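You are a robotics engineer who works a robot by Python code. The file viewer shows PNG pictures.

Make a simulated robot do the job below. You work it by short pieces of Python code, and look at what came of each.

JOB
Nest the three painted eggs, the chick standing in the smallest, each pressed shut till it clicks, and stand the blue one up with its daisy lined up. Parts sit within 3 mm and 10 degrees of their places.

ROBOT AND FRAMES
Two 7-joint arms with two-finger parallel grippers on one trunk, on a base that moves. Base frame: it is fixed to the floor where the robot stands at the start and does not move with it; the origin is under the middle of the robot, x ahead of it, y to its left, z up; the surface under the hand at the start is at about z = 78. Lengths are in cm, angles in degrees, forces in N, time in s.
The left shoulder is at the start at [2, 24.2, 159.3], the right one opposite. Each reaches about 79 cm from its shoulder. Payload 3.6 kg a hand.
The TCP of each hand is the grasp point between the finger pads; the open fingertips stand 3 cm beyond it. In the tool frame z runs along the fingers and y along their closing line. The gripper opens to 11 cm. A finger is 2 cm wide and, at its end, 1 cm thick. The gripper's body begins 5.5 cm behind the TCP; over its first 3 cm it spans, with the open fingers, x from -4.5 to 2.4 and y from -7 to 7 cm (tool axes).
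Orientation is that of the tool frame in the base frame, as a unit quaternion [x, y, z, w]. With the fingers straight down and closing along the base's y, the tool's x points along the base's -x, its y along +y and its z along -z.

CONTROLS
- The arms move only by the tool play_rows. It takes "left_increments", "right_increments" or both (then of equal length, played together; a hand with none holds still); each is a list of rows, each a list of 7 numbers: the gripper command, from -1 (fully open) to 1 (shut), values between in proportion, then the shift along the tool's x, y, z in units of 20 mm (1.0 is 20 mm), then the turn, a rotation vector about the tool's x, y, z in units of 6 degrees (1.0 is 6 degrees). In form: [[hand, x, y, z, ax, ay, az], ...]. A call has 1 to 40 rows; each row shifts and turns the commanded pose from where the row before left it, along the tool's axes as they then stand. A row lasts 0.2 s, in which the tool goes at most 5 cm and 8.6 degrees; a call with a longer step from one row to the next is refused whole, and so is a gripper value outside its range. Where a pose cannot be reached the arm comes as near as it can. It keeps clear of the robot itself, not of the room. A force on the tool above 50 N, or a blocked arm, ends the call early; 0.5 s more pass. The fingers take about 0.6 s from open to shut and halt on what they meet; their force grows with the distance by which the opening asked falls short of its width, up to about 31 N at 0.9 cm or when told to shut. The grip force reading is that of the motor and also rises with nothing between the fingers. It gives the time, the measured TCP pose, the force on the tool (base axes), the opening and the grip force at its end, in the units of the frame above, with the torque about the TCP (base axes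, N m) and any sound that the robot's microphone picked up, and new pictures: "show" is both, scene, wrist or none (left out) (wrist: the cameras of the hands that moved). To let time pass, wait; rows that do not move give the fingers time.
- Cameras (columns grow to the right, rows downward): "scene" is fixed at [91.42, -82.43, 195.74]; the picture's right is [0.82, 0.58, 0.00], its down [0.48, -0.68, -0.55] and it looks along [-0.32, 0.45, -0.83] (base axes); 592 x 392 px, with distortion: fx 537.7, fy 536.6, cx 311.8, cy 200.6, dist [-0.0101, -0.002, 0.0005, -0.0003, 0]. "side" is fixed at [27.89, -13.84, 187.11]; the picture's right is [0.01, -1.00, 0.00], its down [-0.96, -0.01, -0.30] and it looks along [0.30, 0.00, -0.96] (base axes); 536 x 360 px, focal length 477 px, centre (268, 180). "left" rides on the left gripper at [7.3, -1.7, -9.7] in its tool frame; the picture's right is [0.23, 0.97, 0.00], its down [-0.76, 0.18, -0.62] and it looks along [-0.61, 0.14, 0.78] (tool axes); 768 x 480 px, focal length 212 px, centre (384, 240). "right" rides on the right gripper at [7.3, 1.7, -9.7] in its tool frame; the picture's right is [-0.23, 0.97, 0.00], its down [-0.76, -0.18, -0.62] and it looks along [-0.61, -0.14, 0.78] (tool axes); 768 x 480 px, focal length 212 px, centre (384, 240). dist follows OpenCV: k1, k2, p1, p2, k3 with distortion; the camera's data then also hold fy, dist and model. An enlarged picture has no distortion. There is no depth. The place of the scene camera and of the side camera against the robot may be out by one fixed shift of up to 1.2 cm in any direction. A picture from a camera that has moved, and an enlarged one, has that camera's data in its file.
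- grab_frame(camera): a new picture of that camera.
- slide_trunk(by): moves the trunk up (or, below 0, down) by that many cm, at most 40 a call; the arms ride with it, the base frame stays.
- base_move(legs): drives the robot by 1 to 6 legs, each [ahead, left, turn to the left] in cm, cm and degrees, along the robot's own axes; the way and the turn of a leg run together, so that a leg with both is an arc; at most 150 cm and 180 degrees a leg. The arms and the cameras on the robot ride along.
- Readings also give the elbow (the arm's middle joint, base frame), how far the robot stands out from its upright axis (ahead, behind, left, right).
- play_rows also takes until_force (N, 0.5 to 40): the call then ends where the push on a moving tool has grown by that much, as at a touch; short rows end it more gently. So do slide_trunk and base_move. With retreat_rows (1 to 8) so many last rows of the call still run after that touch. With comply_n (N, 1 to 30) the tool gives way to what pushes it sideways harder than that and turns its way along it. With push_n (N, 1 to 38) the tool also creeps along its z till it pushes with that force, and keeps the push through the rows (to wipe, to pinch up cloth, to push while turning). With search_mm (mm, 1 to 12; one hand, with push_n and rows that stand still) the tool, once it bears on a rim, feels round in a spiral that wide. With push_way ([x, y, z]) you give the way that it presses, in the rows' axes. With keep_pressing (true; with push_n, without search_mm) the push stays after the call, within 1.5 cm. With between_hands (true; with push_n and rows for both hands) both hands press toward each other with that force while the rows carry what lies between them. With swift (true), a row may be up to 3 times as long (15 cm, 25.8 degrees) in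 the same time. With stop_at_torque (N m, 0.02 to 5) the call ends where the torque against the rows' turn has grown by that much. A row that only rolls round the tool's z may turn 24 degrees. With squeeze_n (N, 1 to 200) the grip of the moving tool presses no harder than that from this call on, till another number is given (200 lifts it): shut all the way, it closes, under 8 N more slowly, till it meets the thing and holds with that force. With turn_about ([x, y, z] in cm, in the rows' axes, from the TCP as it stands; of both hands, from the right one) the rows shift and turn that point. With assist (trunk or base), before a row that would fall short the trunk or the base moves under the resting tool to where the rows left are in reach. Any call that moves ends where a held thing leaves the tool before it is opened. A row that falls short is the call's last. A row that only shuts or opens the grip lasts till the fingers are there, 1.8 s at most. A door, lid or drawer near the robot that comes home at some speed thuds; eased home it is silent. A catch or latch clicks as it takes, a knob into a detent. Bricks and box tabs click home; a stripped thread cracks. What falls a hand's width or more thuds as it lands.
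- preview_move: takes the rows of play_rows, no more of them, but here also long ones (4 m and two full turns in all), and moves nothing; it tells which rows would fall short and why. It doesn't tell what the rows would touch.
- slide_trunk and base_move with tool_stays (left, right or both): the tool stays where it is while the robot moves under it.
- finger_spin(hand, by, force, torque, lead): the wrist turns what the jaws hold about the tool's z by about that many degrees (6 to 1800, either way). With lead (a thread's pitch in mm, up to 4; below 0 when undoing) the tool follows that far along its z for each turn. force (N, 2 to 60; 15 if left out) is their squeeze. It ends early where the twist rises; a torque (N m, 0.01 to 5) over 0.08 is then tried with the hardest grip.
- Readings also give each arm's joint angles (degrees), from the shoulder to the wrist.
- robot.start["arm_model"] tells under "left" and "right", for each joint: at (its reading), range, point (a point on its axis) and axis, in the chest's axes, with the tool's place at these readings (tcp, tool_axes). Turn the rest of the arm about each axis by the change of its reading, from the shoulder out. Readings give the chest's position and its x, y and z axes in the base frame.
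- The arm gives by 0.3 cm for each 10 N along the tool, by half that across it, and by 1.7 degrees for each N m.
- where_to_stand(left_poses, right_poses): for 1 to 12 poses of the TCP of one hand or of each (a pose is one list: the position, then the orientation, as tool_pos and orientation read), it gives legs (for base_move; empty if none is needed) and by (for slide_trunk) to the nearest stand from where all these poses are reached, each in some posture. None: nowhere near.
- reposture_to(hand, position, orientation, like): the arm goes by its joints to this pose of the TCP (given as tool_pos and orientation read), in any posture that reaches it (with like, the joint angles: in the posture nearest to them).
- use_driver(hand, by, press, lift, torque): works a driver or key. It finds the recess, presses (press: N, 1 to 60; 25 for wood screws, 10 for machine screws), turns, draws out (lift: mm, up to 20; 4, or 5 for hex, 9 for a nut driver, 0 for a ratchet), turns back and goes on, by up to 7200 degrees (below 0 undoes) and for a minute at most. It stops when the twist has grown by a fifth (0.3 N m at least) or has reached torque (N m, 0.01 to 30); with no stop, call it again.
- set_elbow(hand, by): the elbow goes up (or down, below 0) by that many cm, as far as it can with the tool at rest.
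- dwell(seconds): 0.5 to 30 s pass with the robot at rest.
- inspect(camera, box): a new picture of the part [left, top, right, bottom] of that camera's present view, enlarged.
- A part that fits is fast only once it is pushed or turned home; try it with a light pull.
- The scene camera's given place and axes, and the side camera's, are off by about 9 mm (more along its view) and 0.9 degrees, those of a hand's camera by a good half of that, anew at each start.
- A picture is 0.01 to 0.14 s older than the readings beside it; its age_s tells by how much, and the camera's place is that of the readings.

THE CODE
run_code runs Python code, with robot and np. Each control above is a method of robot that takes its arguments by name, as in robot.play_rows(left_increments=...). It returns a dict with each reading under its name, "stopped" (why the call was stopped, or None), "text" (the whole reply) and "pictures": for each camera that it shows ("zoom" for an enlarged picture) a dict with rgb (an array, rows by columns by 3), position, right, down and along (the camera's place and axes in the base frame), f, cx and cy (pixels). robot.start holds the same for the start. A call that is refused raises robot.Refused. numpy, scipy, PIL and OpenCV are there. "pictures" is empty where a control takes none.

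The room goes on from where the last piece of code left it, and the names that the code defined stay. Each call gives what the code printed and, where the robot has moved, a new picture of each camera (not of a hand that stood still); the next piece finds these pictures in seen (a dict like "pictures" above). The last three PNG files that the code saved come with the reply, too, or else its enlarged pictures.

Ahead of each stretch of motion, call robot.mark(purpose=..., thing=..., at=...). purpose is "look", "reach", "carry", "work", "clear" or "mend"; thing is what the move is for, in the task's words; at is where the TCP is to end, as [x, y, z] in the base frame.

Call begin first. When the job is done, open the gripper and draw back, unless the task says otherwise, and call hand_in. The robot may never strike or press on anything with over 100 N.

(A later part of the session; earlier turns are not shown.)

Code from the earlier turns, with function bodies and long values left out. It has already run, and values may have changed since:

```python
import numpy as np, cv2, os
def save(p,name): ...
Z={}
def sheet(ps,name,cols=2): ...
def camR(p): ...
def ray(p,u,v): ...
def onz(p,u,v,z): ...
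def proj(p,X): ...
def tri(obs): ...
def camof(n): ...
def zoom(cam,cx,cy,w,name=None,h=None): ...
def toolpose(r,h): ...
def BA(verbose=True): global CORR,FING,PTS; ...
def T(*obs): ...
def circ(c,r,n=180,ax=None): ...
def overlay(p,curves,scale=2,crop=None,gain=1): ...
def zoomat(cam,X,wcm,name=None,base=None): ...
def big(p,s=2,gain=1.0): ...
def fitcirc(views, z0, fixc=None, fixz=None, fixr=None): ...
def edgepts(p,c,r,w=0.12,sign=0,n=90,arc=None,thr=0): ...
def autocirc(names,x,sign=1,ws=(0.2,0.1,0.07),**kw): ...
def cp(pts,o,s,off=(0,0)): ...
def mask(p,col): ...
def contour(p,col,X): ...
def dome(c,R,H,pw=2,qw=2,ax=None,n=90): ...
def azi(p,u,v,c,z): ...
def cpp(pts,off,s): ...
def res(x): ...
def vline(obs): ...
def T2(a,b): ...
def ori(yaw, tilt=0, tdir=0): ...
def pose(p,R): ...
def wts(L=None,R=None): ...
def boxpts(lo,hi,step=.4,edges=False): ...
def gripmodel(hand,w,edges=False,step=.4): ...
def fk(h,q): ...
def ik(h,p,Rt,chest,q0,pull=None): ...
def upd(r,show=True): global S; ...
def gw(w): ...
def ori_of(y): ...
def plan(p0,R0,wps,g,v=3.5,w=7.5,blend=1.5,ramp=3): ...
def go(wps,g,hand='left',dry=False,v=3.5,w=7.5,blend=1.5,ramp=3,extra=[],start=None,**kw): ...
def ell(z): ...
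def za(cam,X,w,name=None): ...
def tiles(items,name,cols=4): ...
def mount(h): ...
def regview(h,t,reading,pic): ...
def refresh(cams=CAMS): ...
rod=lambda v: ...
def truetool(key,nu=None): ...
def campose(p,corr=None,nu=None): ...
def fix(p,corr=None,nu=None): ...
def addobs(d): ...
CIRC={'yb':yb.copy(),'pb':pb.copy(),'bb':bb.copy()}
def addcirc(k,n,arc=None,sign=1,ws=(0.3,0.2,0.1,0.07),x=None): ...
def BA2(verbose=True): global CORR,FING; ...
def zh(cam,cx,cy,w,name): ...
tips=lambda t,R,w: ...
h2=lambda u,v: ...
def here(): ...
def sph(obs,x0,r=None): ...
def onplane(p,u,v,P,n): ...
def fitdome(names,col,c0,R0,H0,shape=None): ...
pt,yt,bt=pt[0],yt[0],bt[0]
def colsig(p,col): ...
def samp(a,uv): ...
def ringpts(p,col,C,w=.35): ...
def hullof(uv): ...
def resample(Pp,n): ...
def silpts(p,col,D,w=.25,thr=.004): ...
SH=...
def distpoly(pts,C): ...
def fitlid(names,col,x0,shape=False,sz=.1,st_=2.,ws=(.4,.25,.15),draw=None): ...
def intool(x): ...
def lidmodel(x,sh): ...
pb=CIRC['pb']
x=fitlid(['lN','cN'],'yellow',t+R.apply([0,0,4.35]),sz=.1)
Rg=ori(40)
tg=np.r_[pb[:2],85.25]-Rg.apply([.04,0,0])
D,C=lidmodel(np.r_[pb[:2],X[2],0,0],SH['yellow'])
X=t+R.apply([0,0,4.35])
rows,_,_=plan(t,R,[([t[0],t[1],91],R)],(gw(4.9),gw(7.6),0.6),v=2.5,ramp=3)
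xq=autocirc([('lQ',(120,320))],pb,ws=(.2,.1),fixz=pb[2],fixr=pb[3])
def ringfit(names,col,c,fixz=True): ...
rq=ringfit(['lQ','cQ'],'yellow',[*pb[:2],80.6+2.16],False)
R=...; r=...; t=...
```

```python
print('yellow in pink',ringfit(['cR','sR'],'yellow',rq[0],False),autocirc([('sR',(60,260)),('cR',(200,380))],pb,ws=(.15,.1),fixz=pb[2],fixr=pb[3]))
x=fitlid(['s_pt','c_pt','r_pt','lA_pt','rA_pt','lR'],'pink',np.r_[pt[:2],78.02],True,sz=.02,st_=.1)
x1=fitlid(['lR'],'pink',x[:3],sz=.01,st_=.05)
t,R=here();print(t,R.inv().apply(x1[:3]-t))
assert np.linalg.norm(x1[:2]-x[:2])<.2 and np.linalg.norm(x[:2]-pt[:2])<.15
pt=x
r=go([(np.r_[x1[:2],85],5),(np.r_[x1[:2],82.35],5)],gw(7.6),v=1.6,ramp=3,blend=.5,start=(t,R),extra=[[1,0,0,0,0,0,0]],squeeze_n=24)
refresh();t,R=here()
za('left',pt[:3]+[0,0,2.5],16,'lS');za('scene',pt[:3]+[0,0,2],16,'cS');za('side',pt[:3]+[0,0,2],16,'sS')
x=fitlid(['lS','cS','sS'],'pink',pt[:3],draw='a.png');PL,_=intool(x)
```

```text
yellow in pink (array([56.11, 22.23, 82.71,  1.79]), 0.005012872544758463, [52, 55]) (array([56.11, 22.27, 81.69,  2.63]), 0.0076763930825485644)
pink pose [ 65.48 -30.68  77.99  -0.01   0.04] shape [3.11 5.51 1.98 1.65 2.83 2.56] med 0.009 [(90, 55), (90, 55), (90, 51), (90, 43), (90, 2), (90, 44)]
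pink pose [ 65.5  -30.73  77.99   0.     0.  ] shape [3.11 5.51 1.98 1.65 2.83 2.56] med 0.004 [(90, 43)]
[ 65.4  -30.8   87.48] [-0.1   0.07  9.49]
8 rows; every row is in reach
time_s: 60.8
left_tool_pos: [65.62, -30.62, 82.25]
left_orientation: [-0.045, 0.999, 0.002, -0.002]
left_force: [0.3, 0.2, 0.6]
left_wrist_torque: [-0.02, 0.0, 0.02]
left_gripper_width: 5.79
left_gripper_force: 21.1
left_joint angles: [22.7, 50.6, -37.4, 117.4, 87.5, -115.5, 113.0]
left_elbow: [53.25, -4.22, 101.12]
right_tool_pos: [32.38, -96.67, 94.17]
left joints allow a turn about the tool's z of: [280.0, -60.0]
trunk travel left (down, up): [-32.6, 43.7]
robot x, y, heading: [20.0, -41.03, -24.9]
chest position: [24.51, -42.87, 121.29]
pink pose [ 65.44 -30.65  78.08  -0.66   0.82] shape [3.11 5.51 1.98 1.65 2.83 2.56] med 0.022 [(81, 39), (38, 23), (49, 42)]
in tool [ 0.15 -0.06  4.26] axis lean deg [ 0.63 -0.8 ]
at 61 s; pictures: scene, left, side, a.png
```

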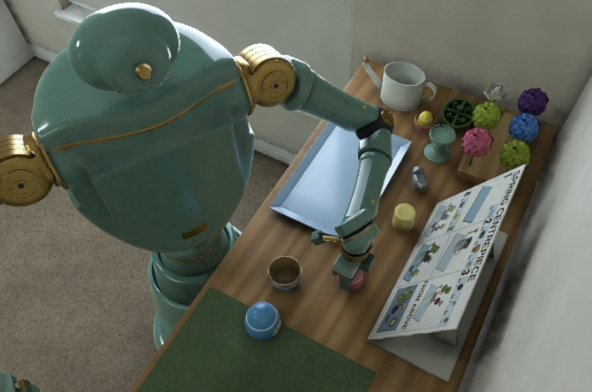

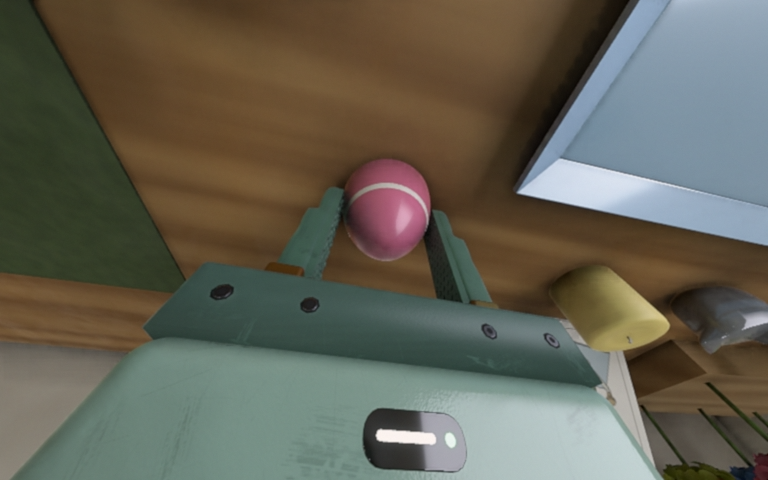

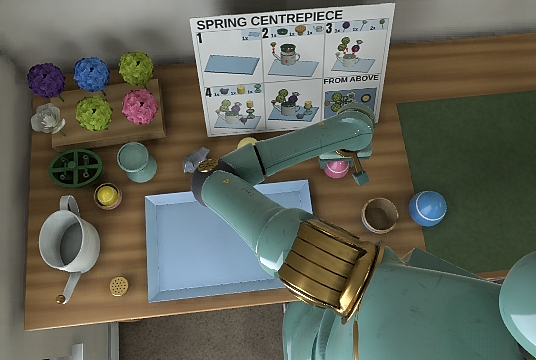

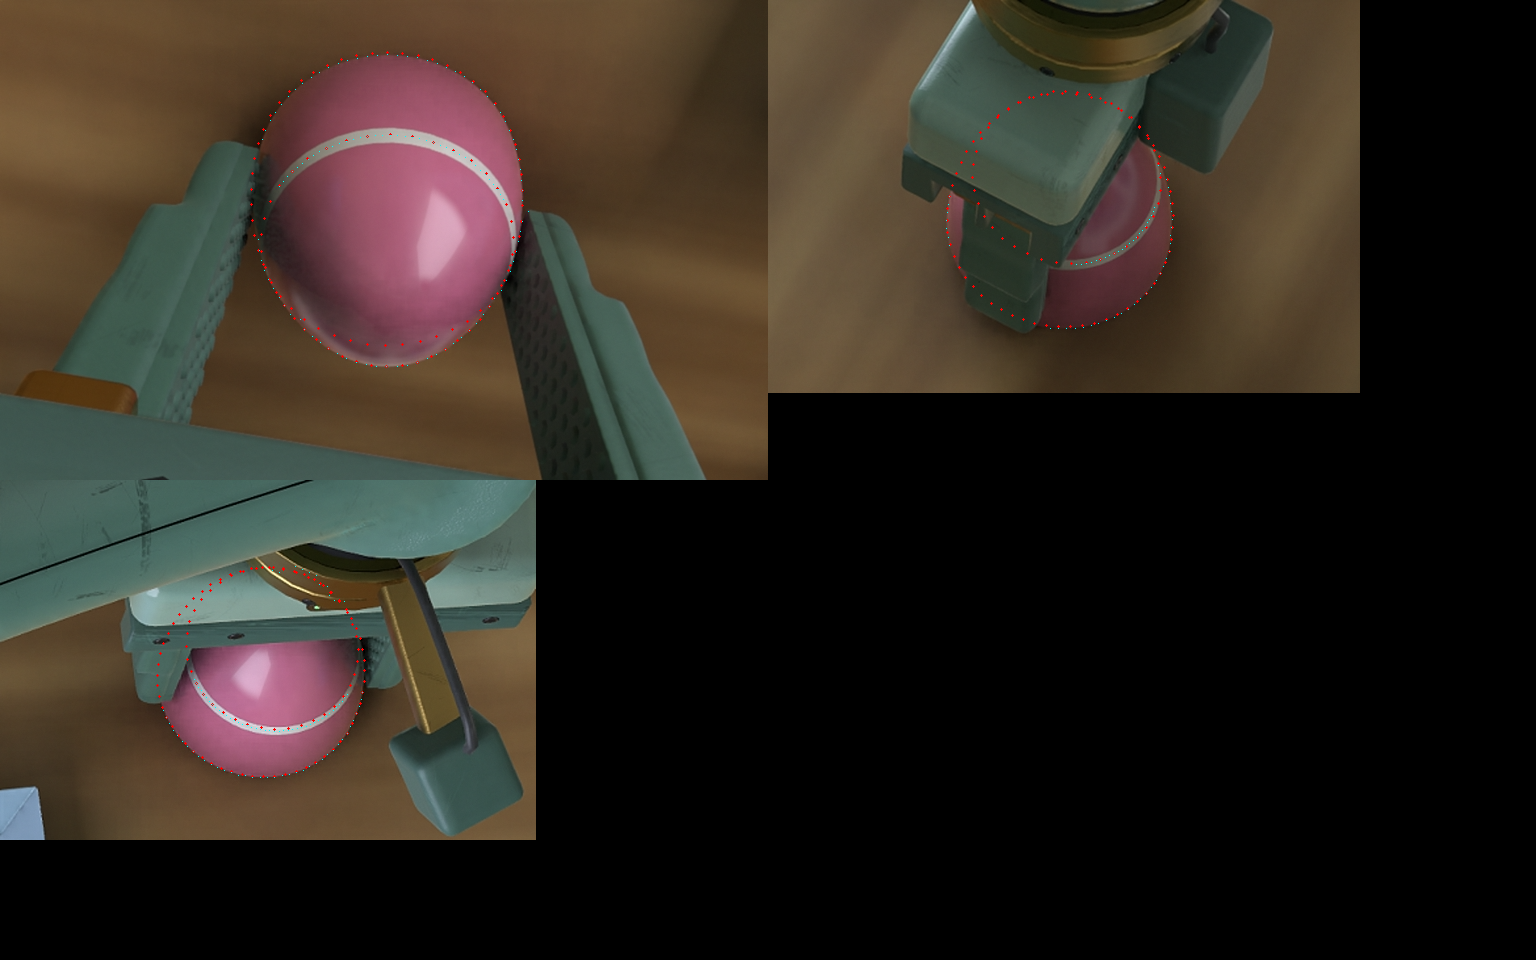

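```python
x=fitlid(['lS'],'pink',pt[:3],sz=.1,st_=.3);PL,_=intool(x)
t,R=here()
robot.mark(purpose='carry',thing='top half of the middle (pink) egg',at=[float(pb[0]),float(pb[1]),85.8])
off=ori(40).apply([PL[0],PL[1],0])[:2];tg=pb[:2]-off
r=go([([t[0],t[1],88],5),([61,-15,91.5],15),([55.6,12,91.5],35),([*tg,91.5],40),([*tg,87.6],40)],1,v=3.6,w=7,ramp=4,blend=1.5,start=(t,R))
refresh();t,R=here();X=t+R.apply(PL)
za('left',X+[0,0,.5],18,'lT');za('scene',X+[0,0,0],16,'cT');za('side',X,16,'sT')
x=fitlid(['lT'],'pink',X,sz=.05,st_=.5);intool(x)
x=fitlid(['cT'],'pink',X,sz=.03,st_=.5);intool(x)
sheet([overlay(Z[n],[circ(pb[:3],pb[3],60),circ(pb[:3]-[0,0,.6],3.11,60)],1) for n in('lT','cT','sT')],'b.png')
IT=tiles([('left',k,'lT_'+k) for k in ['ti1','to1']],'a.png',4)
```

```text
pink pose [ 65.51 -30.61  78.06   0.05   0.15] shape [3.11 5.51 1.98 1.65 2.83 2.56] med 0.004 [(81, 39)]
in tool [ 0.08 -0.02  4.29] axis lean deg [-0.1  -0.16]
22 rows; every row is in reach
time_s: 65.6
left_tool_pos: [55.97, 22.37, 87.48]
left_orientation: [-0.34, 0.941, 0.0, 0.001]
left_force: [-0.7, -0.2, -0.3]
left_wrist_torque: [0.02, 0.01, 0.0]
left_gripper_width: 5.79
left_gripper_force: 21.4
left_joint angles: [55.2, 114.7, -112.3, 77.7, 147.0, -46.5, 14.3]
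left_elbow: [41.27, 8.6, 127.2]
right_tool_pos: [32.38, -96.65, 94.19]
left joints allow a turn about the tool's z of: [210.0, -170.0]
trunk travel left (down, up): [-32.6, 43.7]
robot x, y, heading: [20.0, -41.03, -24.9]
chest position: [24.51, -42.86, 121.29]
pink pose [55.96 22.31 83.24  0.   -0.13] shape [3.11 5.51 1.98 1.65 2.83 2.56] med 0.006 [(79, 40)]
in tool [ 0.1  -0.02  4.27] axis lean deg [-0.03 -0.01]
pink pose [55.92 22.17 83.22 -0.55  0.07] shape [3.11 5.51 1.98 1.65 2.83 2.56] med 0.007 [(56, 21)]
in tool [ 0.22 -0.11  4.28] axis lean deg [ 0.48 -0.31]
at 66 s; pictures: scene, left, side, b.png, a.png
```

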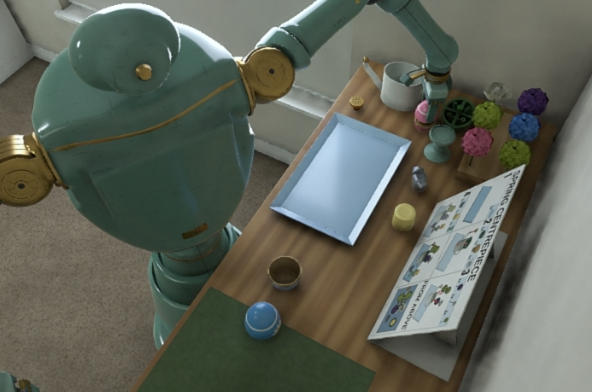

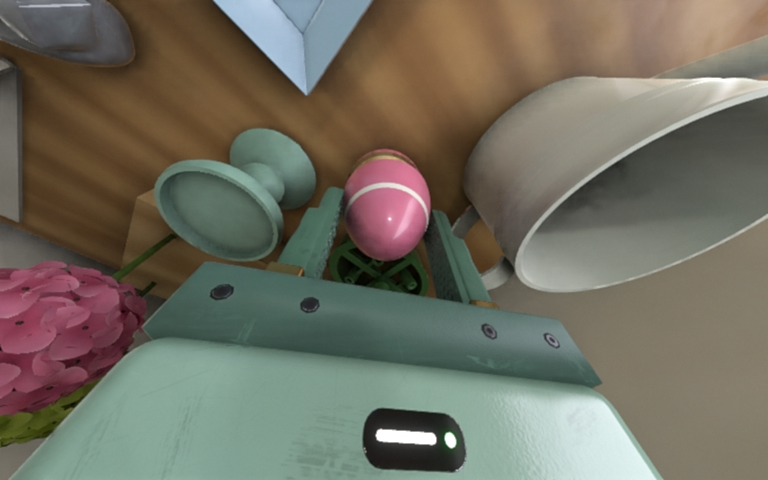

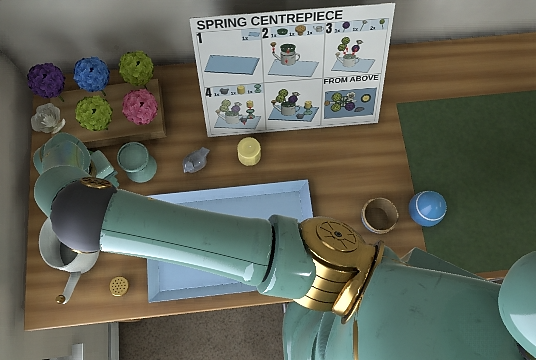

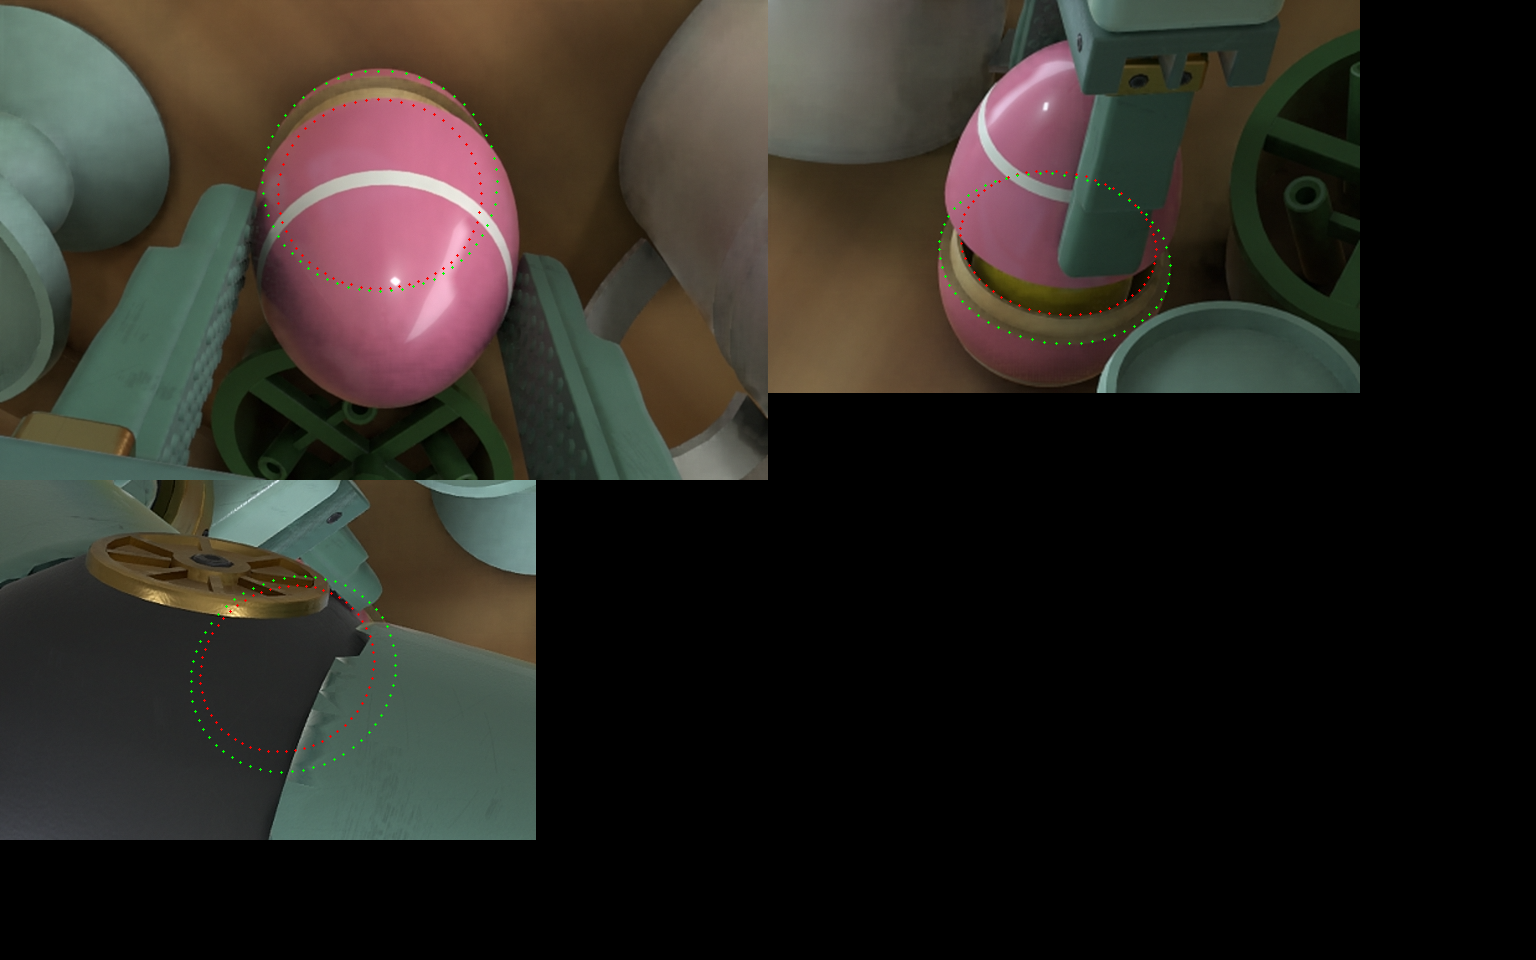

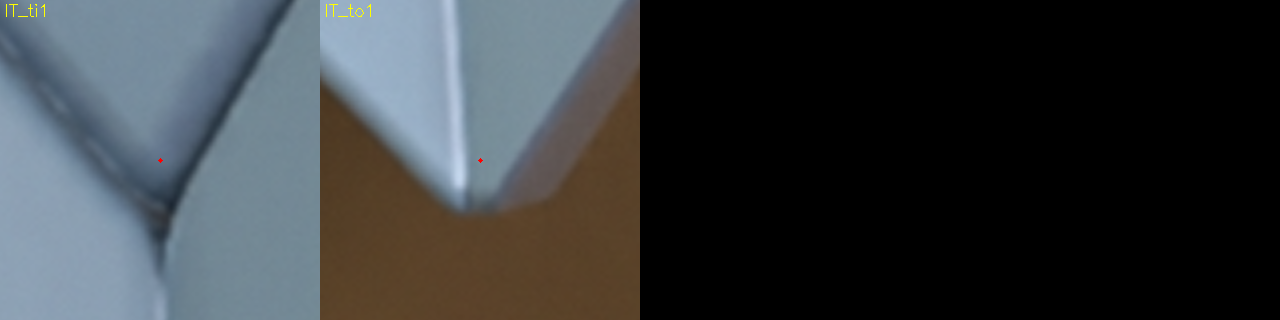

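```python
addobs({'lT_ti1':(159,213),'lT_to1':(473,213)})
BA2(False);t,R=here();pb=CIRC['pb'];X=t+R.apply(PL)
x=fitlid(['lT','cT'],'pink',X,sz=.05,st_=.5);PL,_=intool(x)
print(autocirc([('lT',(165,275))],[*pb[:2],pb[2]-.6,3.11],sign=0,ws=(.15,.1),fixz=pb[2]-.6,fixr=3.11))
Rg=ori(40);tg=np.r_[pb[:2],81.95]-Rg.apply(PL);print(tg-t)
r=go([(tg,40)],1,v=.8,ramp=2,start=(t,R))
refresh();t,R=here();X=t+R.apply(PL)
za('left',X+[0,0,1],18,'lU');za('scene',X+[0,0,1],16,'cU');za('side',X,16,'sU')
x=fitlid(['lU'],'pink',X,sz=.05,st_=.5);intool(x)
x=fitlid(['cU'],'pink',X,sz=.03,st_=.3);intool(x)
print(autocirc([('lU',(175,265))],[*pb[:2],pb[2]-.6,3.11],sign=0,ws=(.15,.1),fixz=pb[2]-.6,fixr=3.11))
sheet([overlay(Z[n],[circ([*pb[:2],X[2]],3.11,60),circ(pb[:3]-[0,0,.6],3.11,60)],1.3) for n in('lU','cU')],'b.png')
IT=tiles([('left',k,'lU_'+k) for k in ['ti1','to1']],'a.png',4)
```

```text
pink pose [55.91 22.28 83.21  0.06 -0.  ] shape [3.11 5.51 1.98 1.65 2.83 2.56] med 0.01 [(80, 42), (50, 21)]
in tool [ 0.1  -0.01  4.29] axis lean deg [0.02 0.12]
(array([56.08, 22.18, 81.09,  3.11]), 0.03200840832318917)
[ 0.21 -0.   -1.26]
4 rows; every row is in reach
time_s: 66.6
left_tool_pos: [56.31, 22.31, 86.18]
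left_orientation: [-0.345, 0.939, -0.001, 0.0]
left_force: [-0.3, -0.3, -1.0]
left_wrist_torque: [0.01, 0.02, 0.01]
left_gripper_width: 5.79
left_gripper_force: 21.4
left_joint angles: [56.5, 112.4, -114.6, 75.9, 147.8, -45.3, 13.8]
left_elbow: [41.97, 8.58, 126.18]
right_tool_pos: [32.37, -96.65, 94.19]
left joints allow a turn about the tool's z of: [210.0, -170.0]
trunk travel left (down, up): [-32.6, 43.7]
robot x, y, heading: [20.0, -41.03, -24.9]
chest position: [24.51, -42.85, 121.29]
pink pose [56.19 22.2  81.9  -0.18  0.  ] shape [3.11 5.51 1.98 1.65 2.83 2.56] med 0.005 [(79, 41)]
in tool [ 0.11 -0.02  4.27] axis lean deg [ 0.07 -0.05]
pink pose [56.23 22.22 81.88 -0.2   0.03] shape [3.11 5.51 1.98 1.65 2.83 2.56] med 0.008 [(51, 22)]
in tool [ 0.07 -0.03  4.29] axis lean deg [ 0.1  -0.05]
(array([56.07, 22.28, 81.09,  3.11]), 0.04066081903089238)
at 67 s; pictures: scene, left, side, b.png, a.png
```

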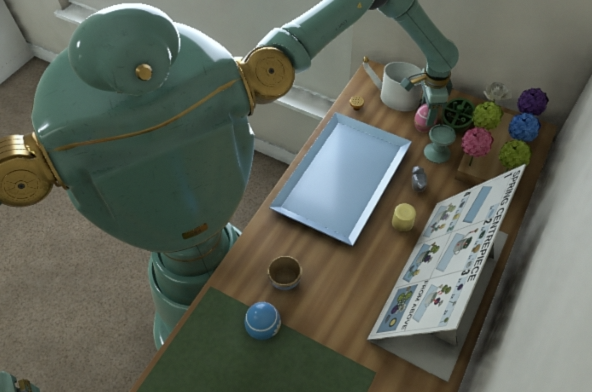

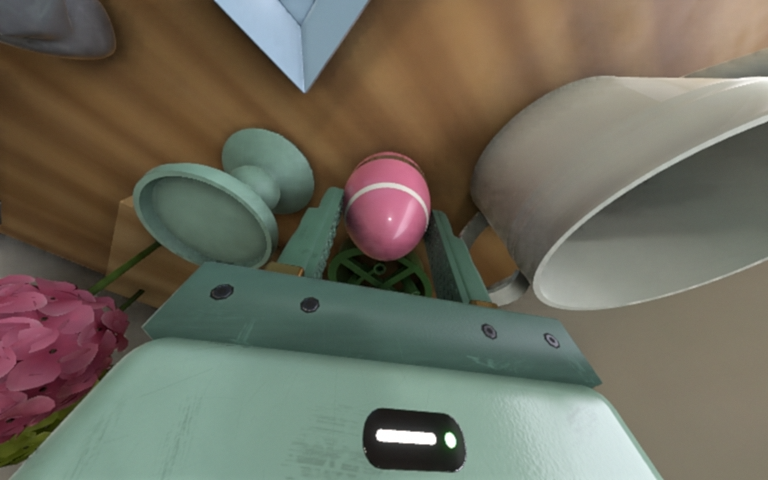

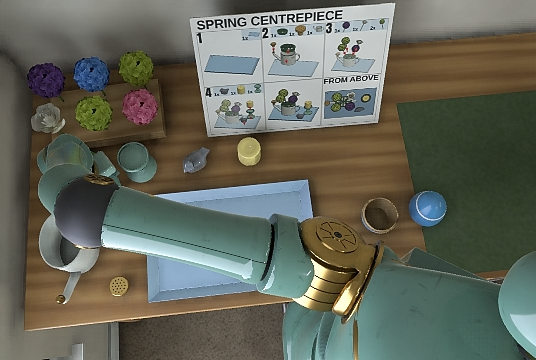

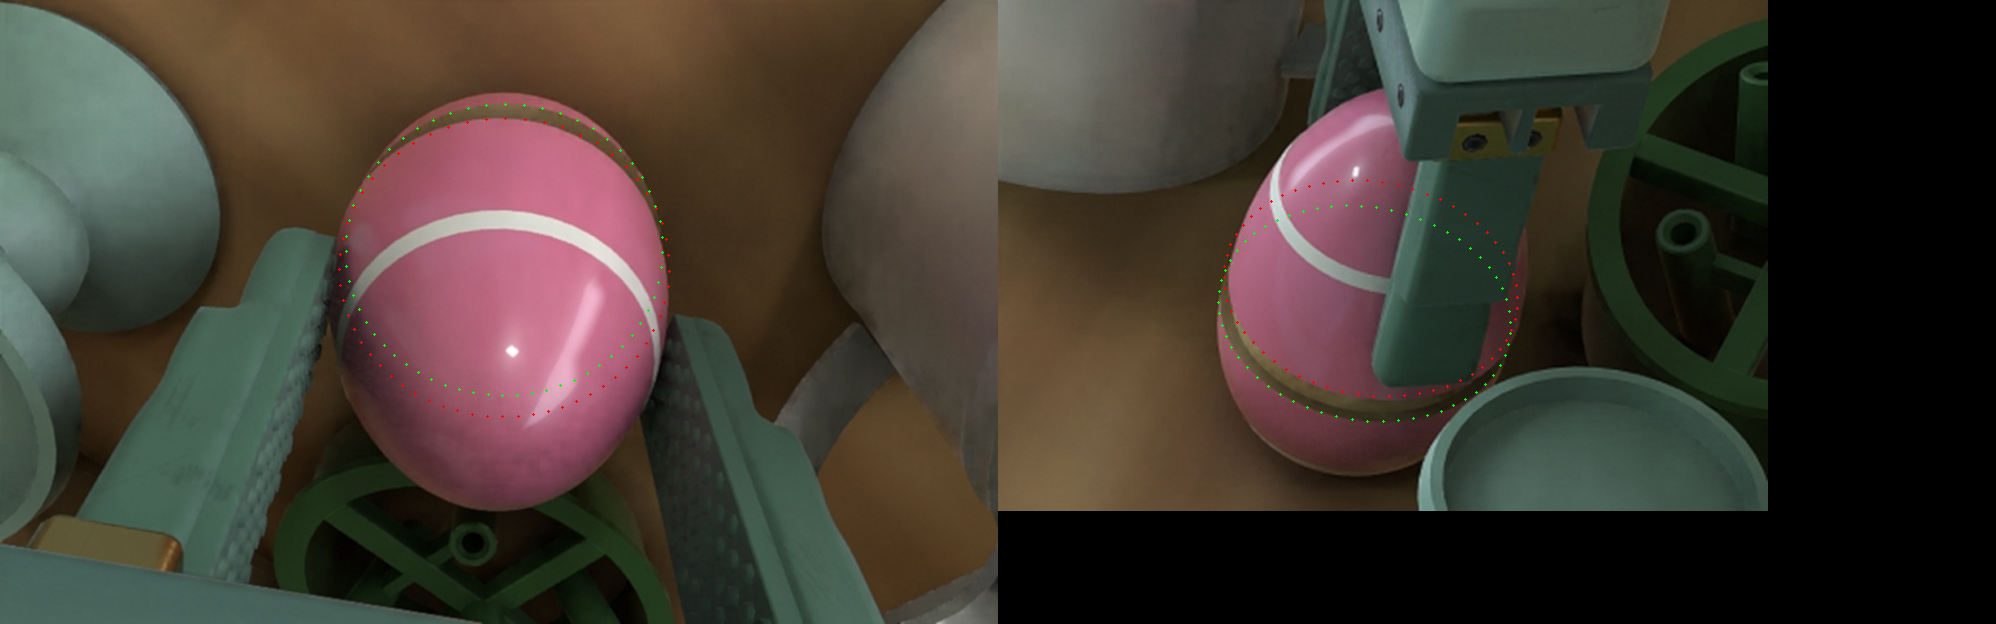

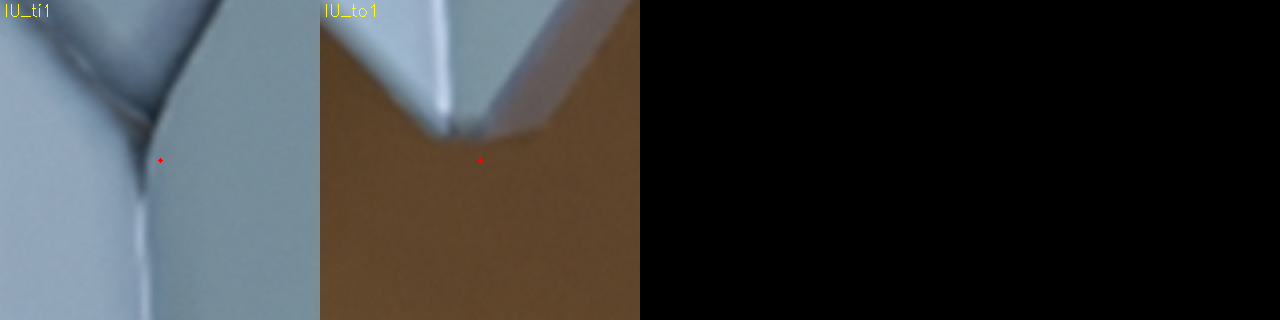

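```python
t,R=here();d=R.inv().apply([-.11,.05,0])
robot.mark(purpose='work',thing='middle (pink) egg, pressed shut',at=[float(pb[0]),float(pb[1]),85.3])
rows=[[1,float(d[0]/2),float(d[1]/2),.04,0,0,0]]+[[1,0,0,.075,0,0,0]]*3+[[1,0,0,.05,0,0,0]]*9
r=upd(robot.play_rows(left_increments=rows,until_force=20))
refresh();t,R=here();X=t+R.apply(PL)
za('left',X+[0,0,1],18,'lV');za('scene',X+[0,0,1],16,'cV')
sheet([overlay(Z[n],[circ(pb[:3]-[0,0,.6],3.11,20)],1.3) for n in('lV','cV')],'b.png')
```

```text
time_s: 69.4
left_tool_pos: [56.13, 22.4, 85.37]
left_orientation: [-0.345, 0.939, 0.0, 0.002]
left_force: [-0.5, -0.2, 15.6]
left_wrist_torque: [-0.04, 0.1, 0.02]
left_gripper_width: 5.79
left_gripper_force: 21.6
left_joint angles: [57.9, 111.2, -117.0, 74.6, 148.8, -44.3, 12.4]
left_elbow: [42.29, 8.61, 125.58]
right_tool_pos: [32.32, -96.82, 93.99]
left joints allow a turn about the tool's z of: [210.0, -170.0]
trunk travel left (down, up): [-32.6, 43.7]
robot x, y, heading: [20.0, -41.03, -24.9]
chest position: [24.39, -42.99, 121.24]
heard: snap
at 69 s; pictures: scene, left, side, b.png
```

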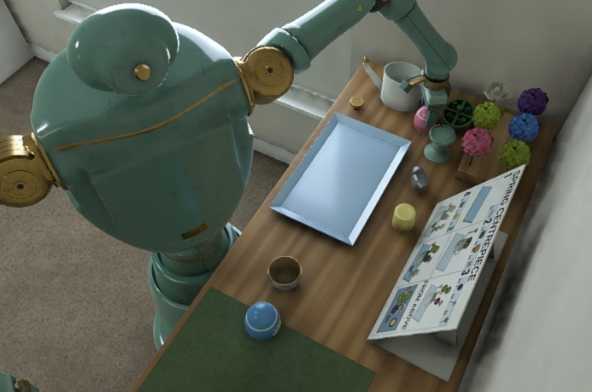

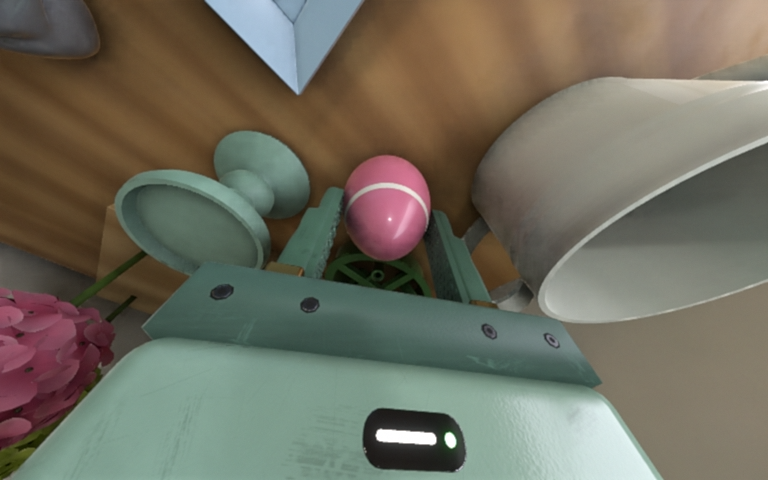

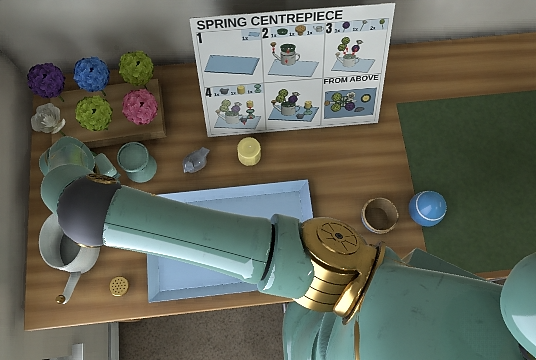

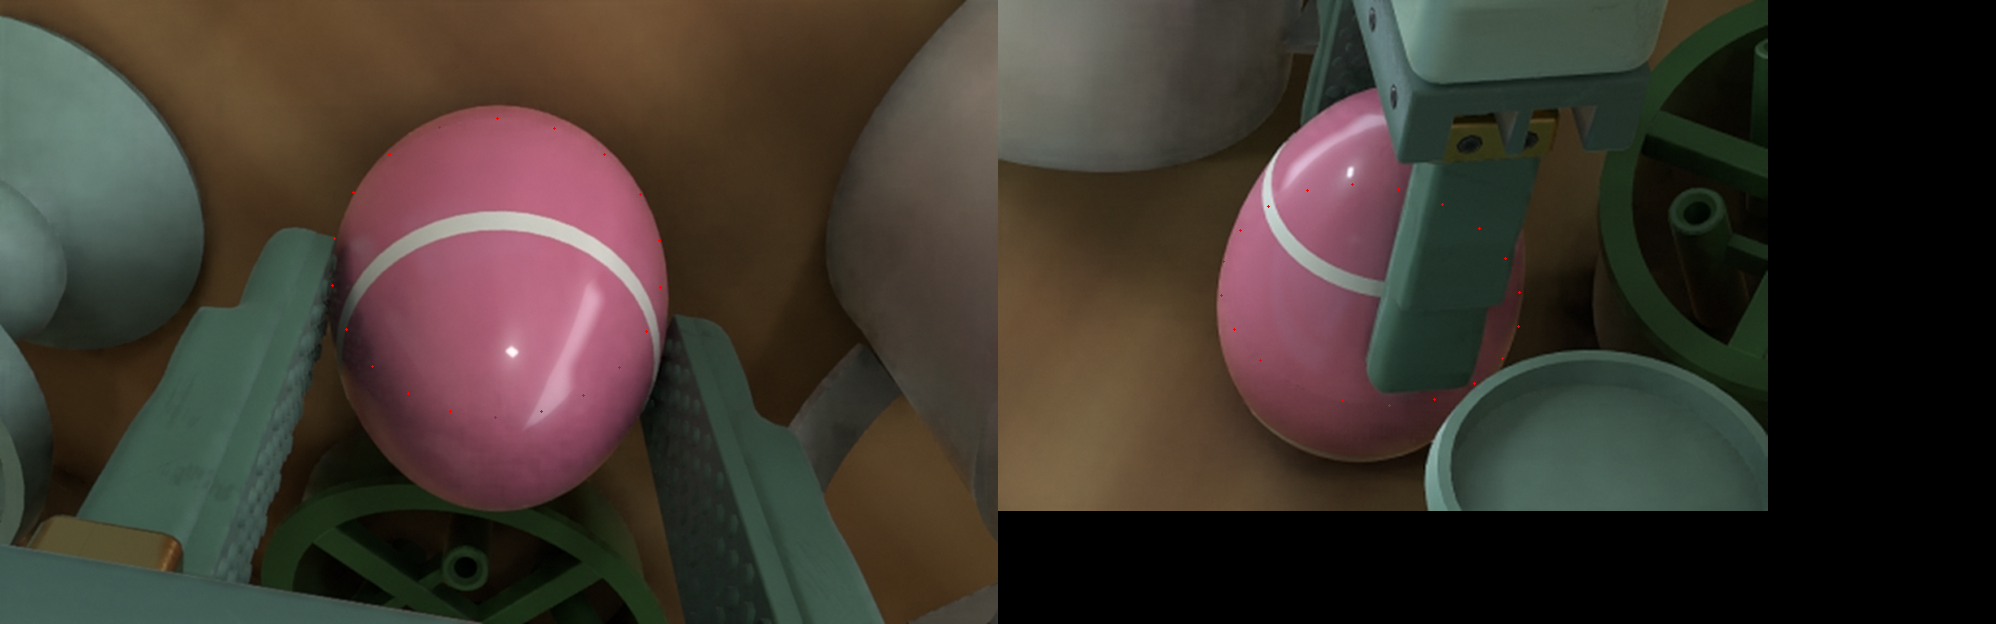

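```python
bb=CIRC['bb']
robot.mark(purpose='carry',thing='middle (pink) egg',at=[float(bb[0]),float(bb[1]),86.0])
r=upd(robot.play_rows(left_increments=[[1,0,0,-a,0,0,0] for a in (.1,.15,.25,.35,.35,.2)]))
FULL=True
refresh();t,R=here();X=t+R.apply(PL)
za('left',X+[0,0,1],18,'lW');za('scene',X,18,'cW')
x=fitlid(['lW','cW'],'pink',X,sz=.2,draw='a.png');intool(x)
for yw in(0,-20,-35):
    go([([t[0],t[1],91],40),([55,12,92],32),([58,-18,92],0),([*bb[:2],92],yw),([*bb[:2],85.9],yw)],1,v=2.8,w=6,ramp=4,blend=2,start=(t,R),dry=True)
```

```text
time_s: 71.0
left_tool_pos: [56.07, 22.35, 87.43]
left_orientation: [-0.344, 0.939, -0.001, 0.0]
left_force: [-0.4, 0.5, -0.8]
left_wrist_torque: [0.01, 0.05, -0.05]
left_gripper_width: 5.79
left_gripper_force: 20.8
left_joint angles: [55.1, 114.5, -111.9, 77.5, 147.1, -46.9, 15.0]
left_elbow: [41.23, 8.24, 127.45]
right_tool_pos: [32.46, -96.57, 94.14]
left joints allow a turn about the tool's z of: [210.0, -170.0]
trunk travel left (down, up): [-32.6, 43.7]
robot x, y, heading: [20.0, -41.03, -24.9]
chest position: [24.46, -42.93, 121.25]
pink pose [56.06 22.27 83.22 -0.18 -0.11] shape [3.11 5.51 1.98 1.65 2.83 2.56] med 0.015 [(80, 41), (60, 24)]
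in tool [ 0.11 -0.03  4.23] axis lean deg [ 0.03 -0.1 ]
30 rows; left hand would fall short: row 18, 19, 20, 21, 22, 23, 24, 25 (row 18: joint 4 at its end (1 is at the shoulder); short by 2.8 cm and 2.0 degrees; another posture of the arm reaches the last pose; with assist the robot looks for a place from which the rows are in reach)
30 rows; left hand would fall short: row 18, 19, 20, 21, 22, 23 (row 18: joint 4 at its end (1 is at the shoulder); short by 2.8 cm and 3.0 degrees; another posture of the arm reaches the last pose; with assist the robot looks for a place from which the rows are in reach)
30 rows; left hand would fall short: row 18, 19, 20, 21, 23 (row 18: joint 4 at its end (1 is at the shoulder); short by 2.8 cm and 3.0 degrees; another posture of the arm reaches the last pose; with assist the robot looks for a place from which the rows are in reach)
at 71 s; pictures: scene, left, side, a.png
```

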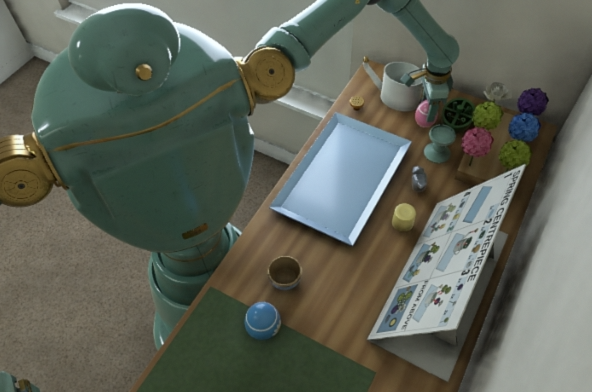

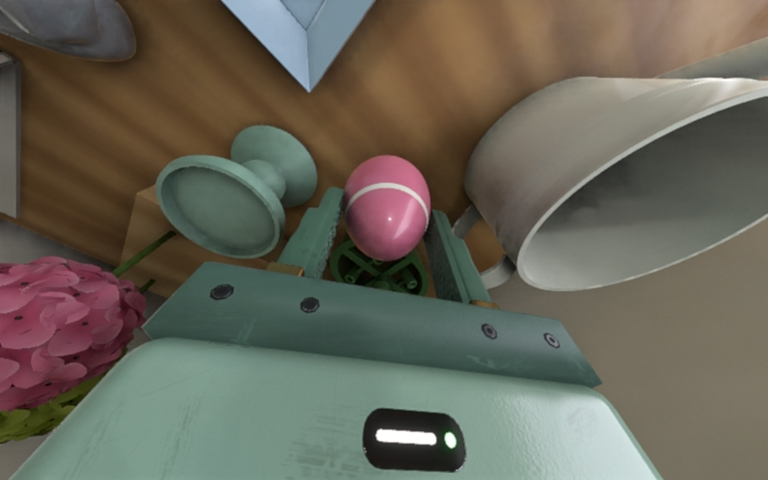

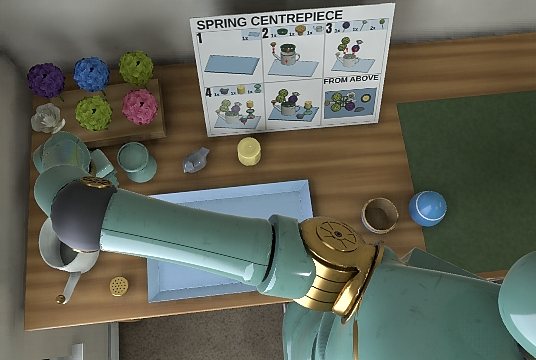

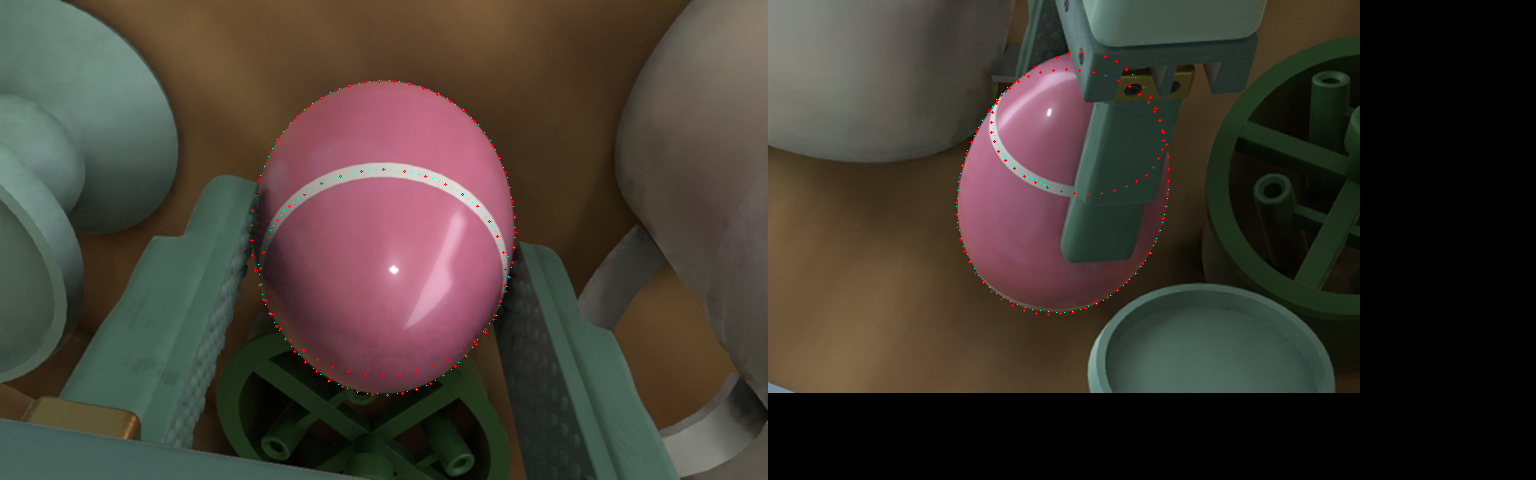

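```python
r=upd(robot.slide_trunk(by=10))
t,R=here()
for yw in(0,-20,-35):
    go([([55.5,12,95],32),([59,-18,92],0),([*bb[:2],92],yw),([*bb[:2],85.9],yw)],1,v=2.8,w=6,ramp=4,blend=2,start=(t,R),dry=True)
```

```text
time_s: 72.7
left_tool_pos: [56.05, 22.36, 97.5]
left_orientation: [-0.343, 0.939, 0.0, 0.001]
left_force: [0.4, -0.3, -0.8]
left_wrist_torque: [-0.01, 0.0, -0.07]
left_gripper_width: 5.79
left_gripper_force: 21.5
left_joint angles: [50.2, 112.5, -108.6, 77.2, 144.6, -47.8, 19.6]
left_elbow: [40.28, 9.35, 136.95]
right_tool_pos: [32.34, -96.61, 103.99]
trunk travel left (down, up): [-42.6, 33.7]
robot x, y, heading: [20.0, -41.03, -24.9]
chest position: [22.35, -41.99, 131.25]
29 rows; every row is in reach
29 rows; every row is in reach
29 rows; every row is in reach
at 73 s; pictures: scene, right, left, side
```

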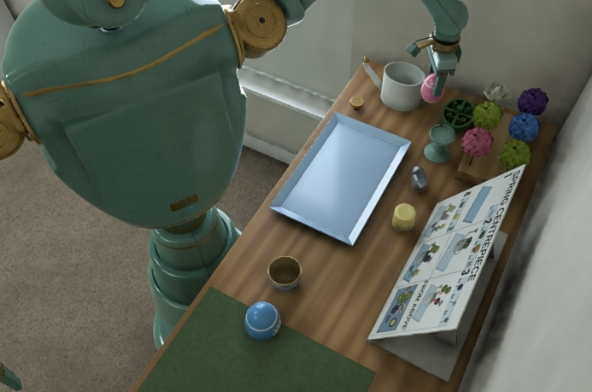

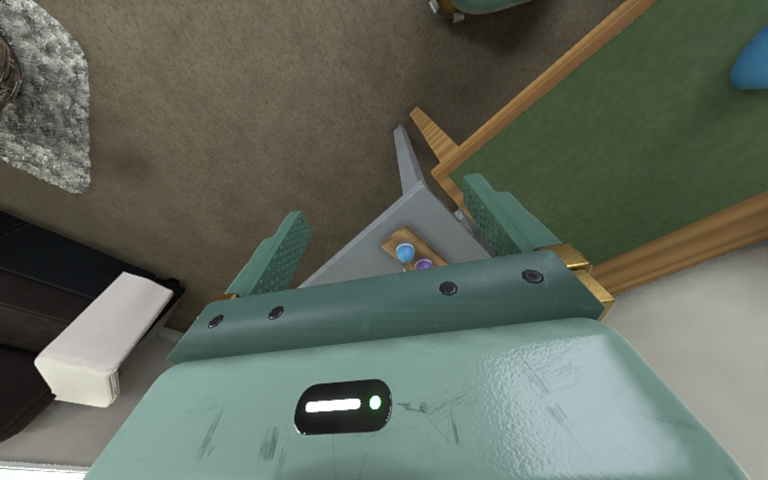

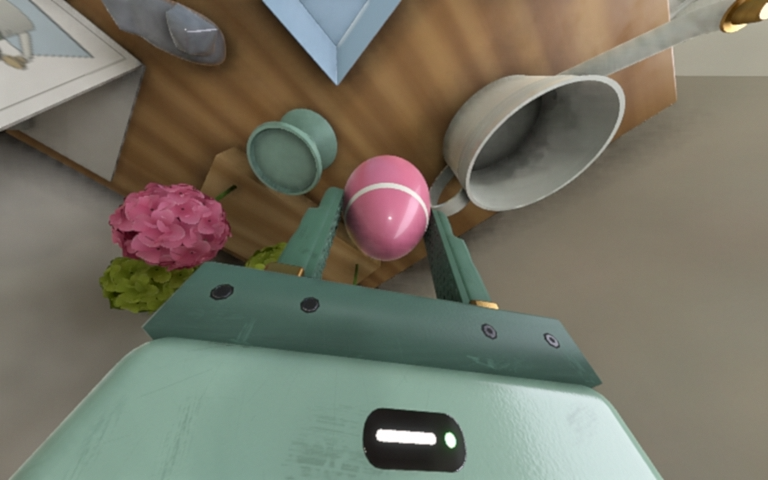

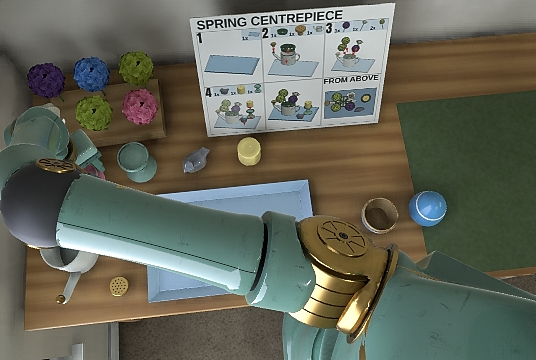

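```python
def pv(wps):
    p,Rp=here();rows=[]
    for q,y in wps:
        Rq=ori(y);rows.append([1]+[float(a) for a in Rp.inv().apply(np.array(q)-p)/2]+[float(a) for a in np.degrees((Rp.inv()*Rq).as_rotvec())/6]);p,Rp=np.array(q,float),Rq
    return robot.preview_move(left_increments=rows)['text']
for yw,g in((-20,-20),(-10,-10),(-35,-40),(-35,-170)):
    dd=-188 if g>-100 else 172
    print(yw,g,pv([([55.5,12,95],32),([60,-18,92],0),([*bb[:2],92],yw),([*bb[:2],85.9],yw),([*bb[:2],92],yw),([*bt[:2],92],g),([*bt[:2],82],g),([*bt[:2],93],g+dd/3),([*((bt[:2]+bb[:2])/2),93],g+dd*2/3),([*bb[:2],93],g+dd),([*bb[:2],85.3],g+dd),([*bb[:2],96],g+dd)]))
t,R=here();tg=bb[:2]-ori(-15).apply([.1,-.02,0])[:2]
r=go([([58,5,94.5],25),([60,-18,92.5],3),([*tg,92],-15),([*tg,90.4],-15)],1,v=2.8,w=6,ramp=4,blend=2,start=(t,R))
refresh();t,R=here();X=t+R.apply(PL)
za('left',X+[0,0,-1],22,'lX');za('scene',X+[0,0,-2],20,'cX');za('side',X+[0,0,-2],20,'sX')
x=fitlid(['lX'],'pink',X,sz=.05,st_=.5);intool(x)
x=fitlid(['cX'],'pink',X,sz=.03,st_=.3);intool(x)
sheet([overlay(Z[n],[circ(bb[:3],bb[3],60)],1) for n in('lX','cX','sX')],'b.png')
```

```text
-20 -20 every row is in reach
-10 -10 every row is in reach
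-35 -40 every row is in reach
-35 -170 every row is in reach
28 rows; every row is in reach
time_s: 78.8
left_tool_pos: [53.09, -39.89, 90.61]
left_orientation: [0.13, 0.992, 0.0, 0.002]
left_force: [0.9, -0.7, -1.3]
left_wrist_torque: [-0.03, 0.0, -0.04]
left_gripper_width: 5.79
left_gripper_force: 21.5
left_joint angles: [42.7, 41.0, -78.8, 122.0, 80.9, -108.9, 122.5]
left_elbow: [56.98, -11.25, 111.74]
right_tool_pos: [32.13, -96.77, 104.12]
left joints allow a turn about the tool's z of: [300.0, -50.0]
trunk travel left (down, up): [-42.6, 33.7]
robot x, y, heading: [20.0, -41.03, -24.9]
chest position: [22.34, -42.02, 131.22]
pink pose [ 53.   -39.88  86.28   0.03   0.42] shape [3.11 5.51 1.98 1.65 2.83 2.56] med 0.006 [(81, 36)]
in tool [ 0.13 -0.02  4.3 ] axis lean deg [ 0.6  -0.11]
pink pose [ 52.92 -39.9   86.29  -0.07  -0.02] shape [3.11 5.51 1.98 1.65 2.83 2.56] med 0.004 [(39, 40)]
in tool [ 0.2  -0.05  4.29] axis lean deg [ 0.15 -0.09]
at 79 s; pictures: scene, left, side, b.png
```

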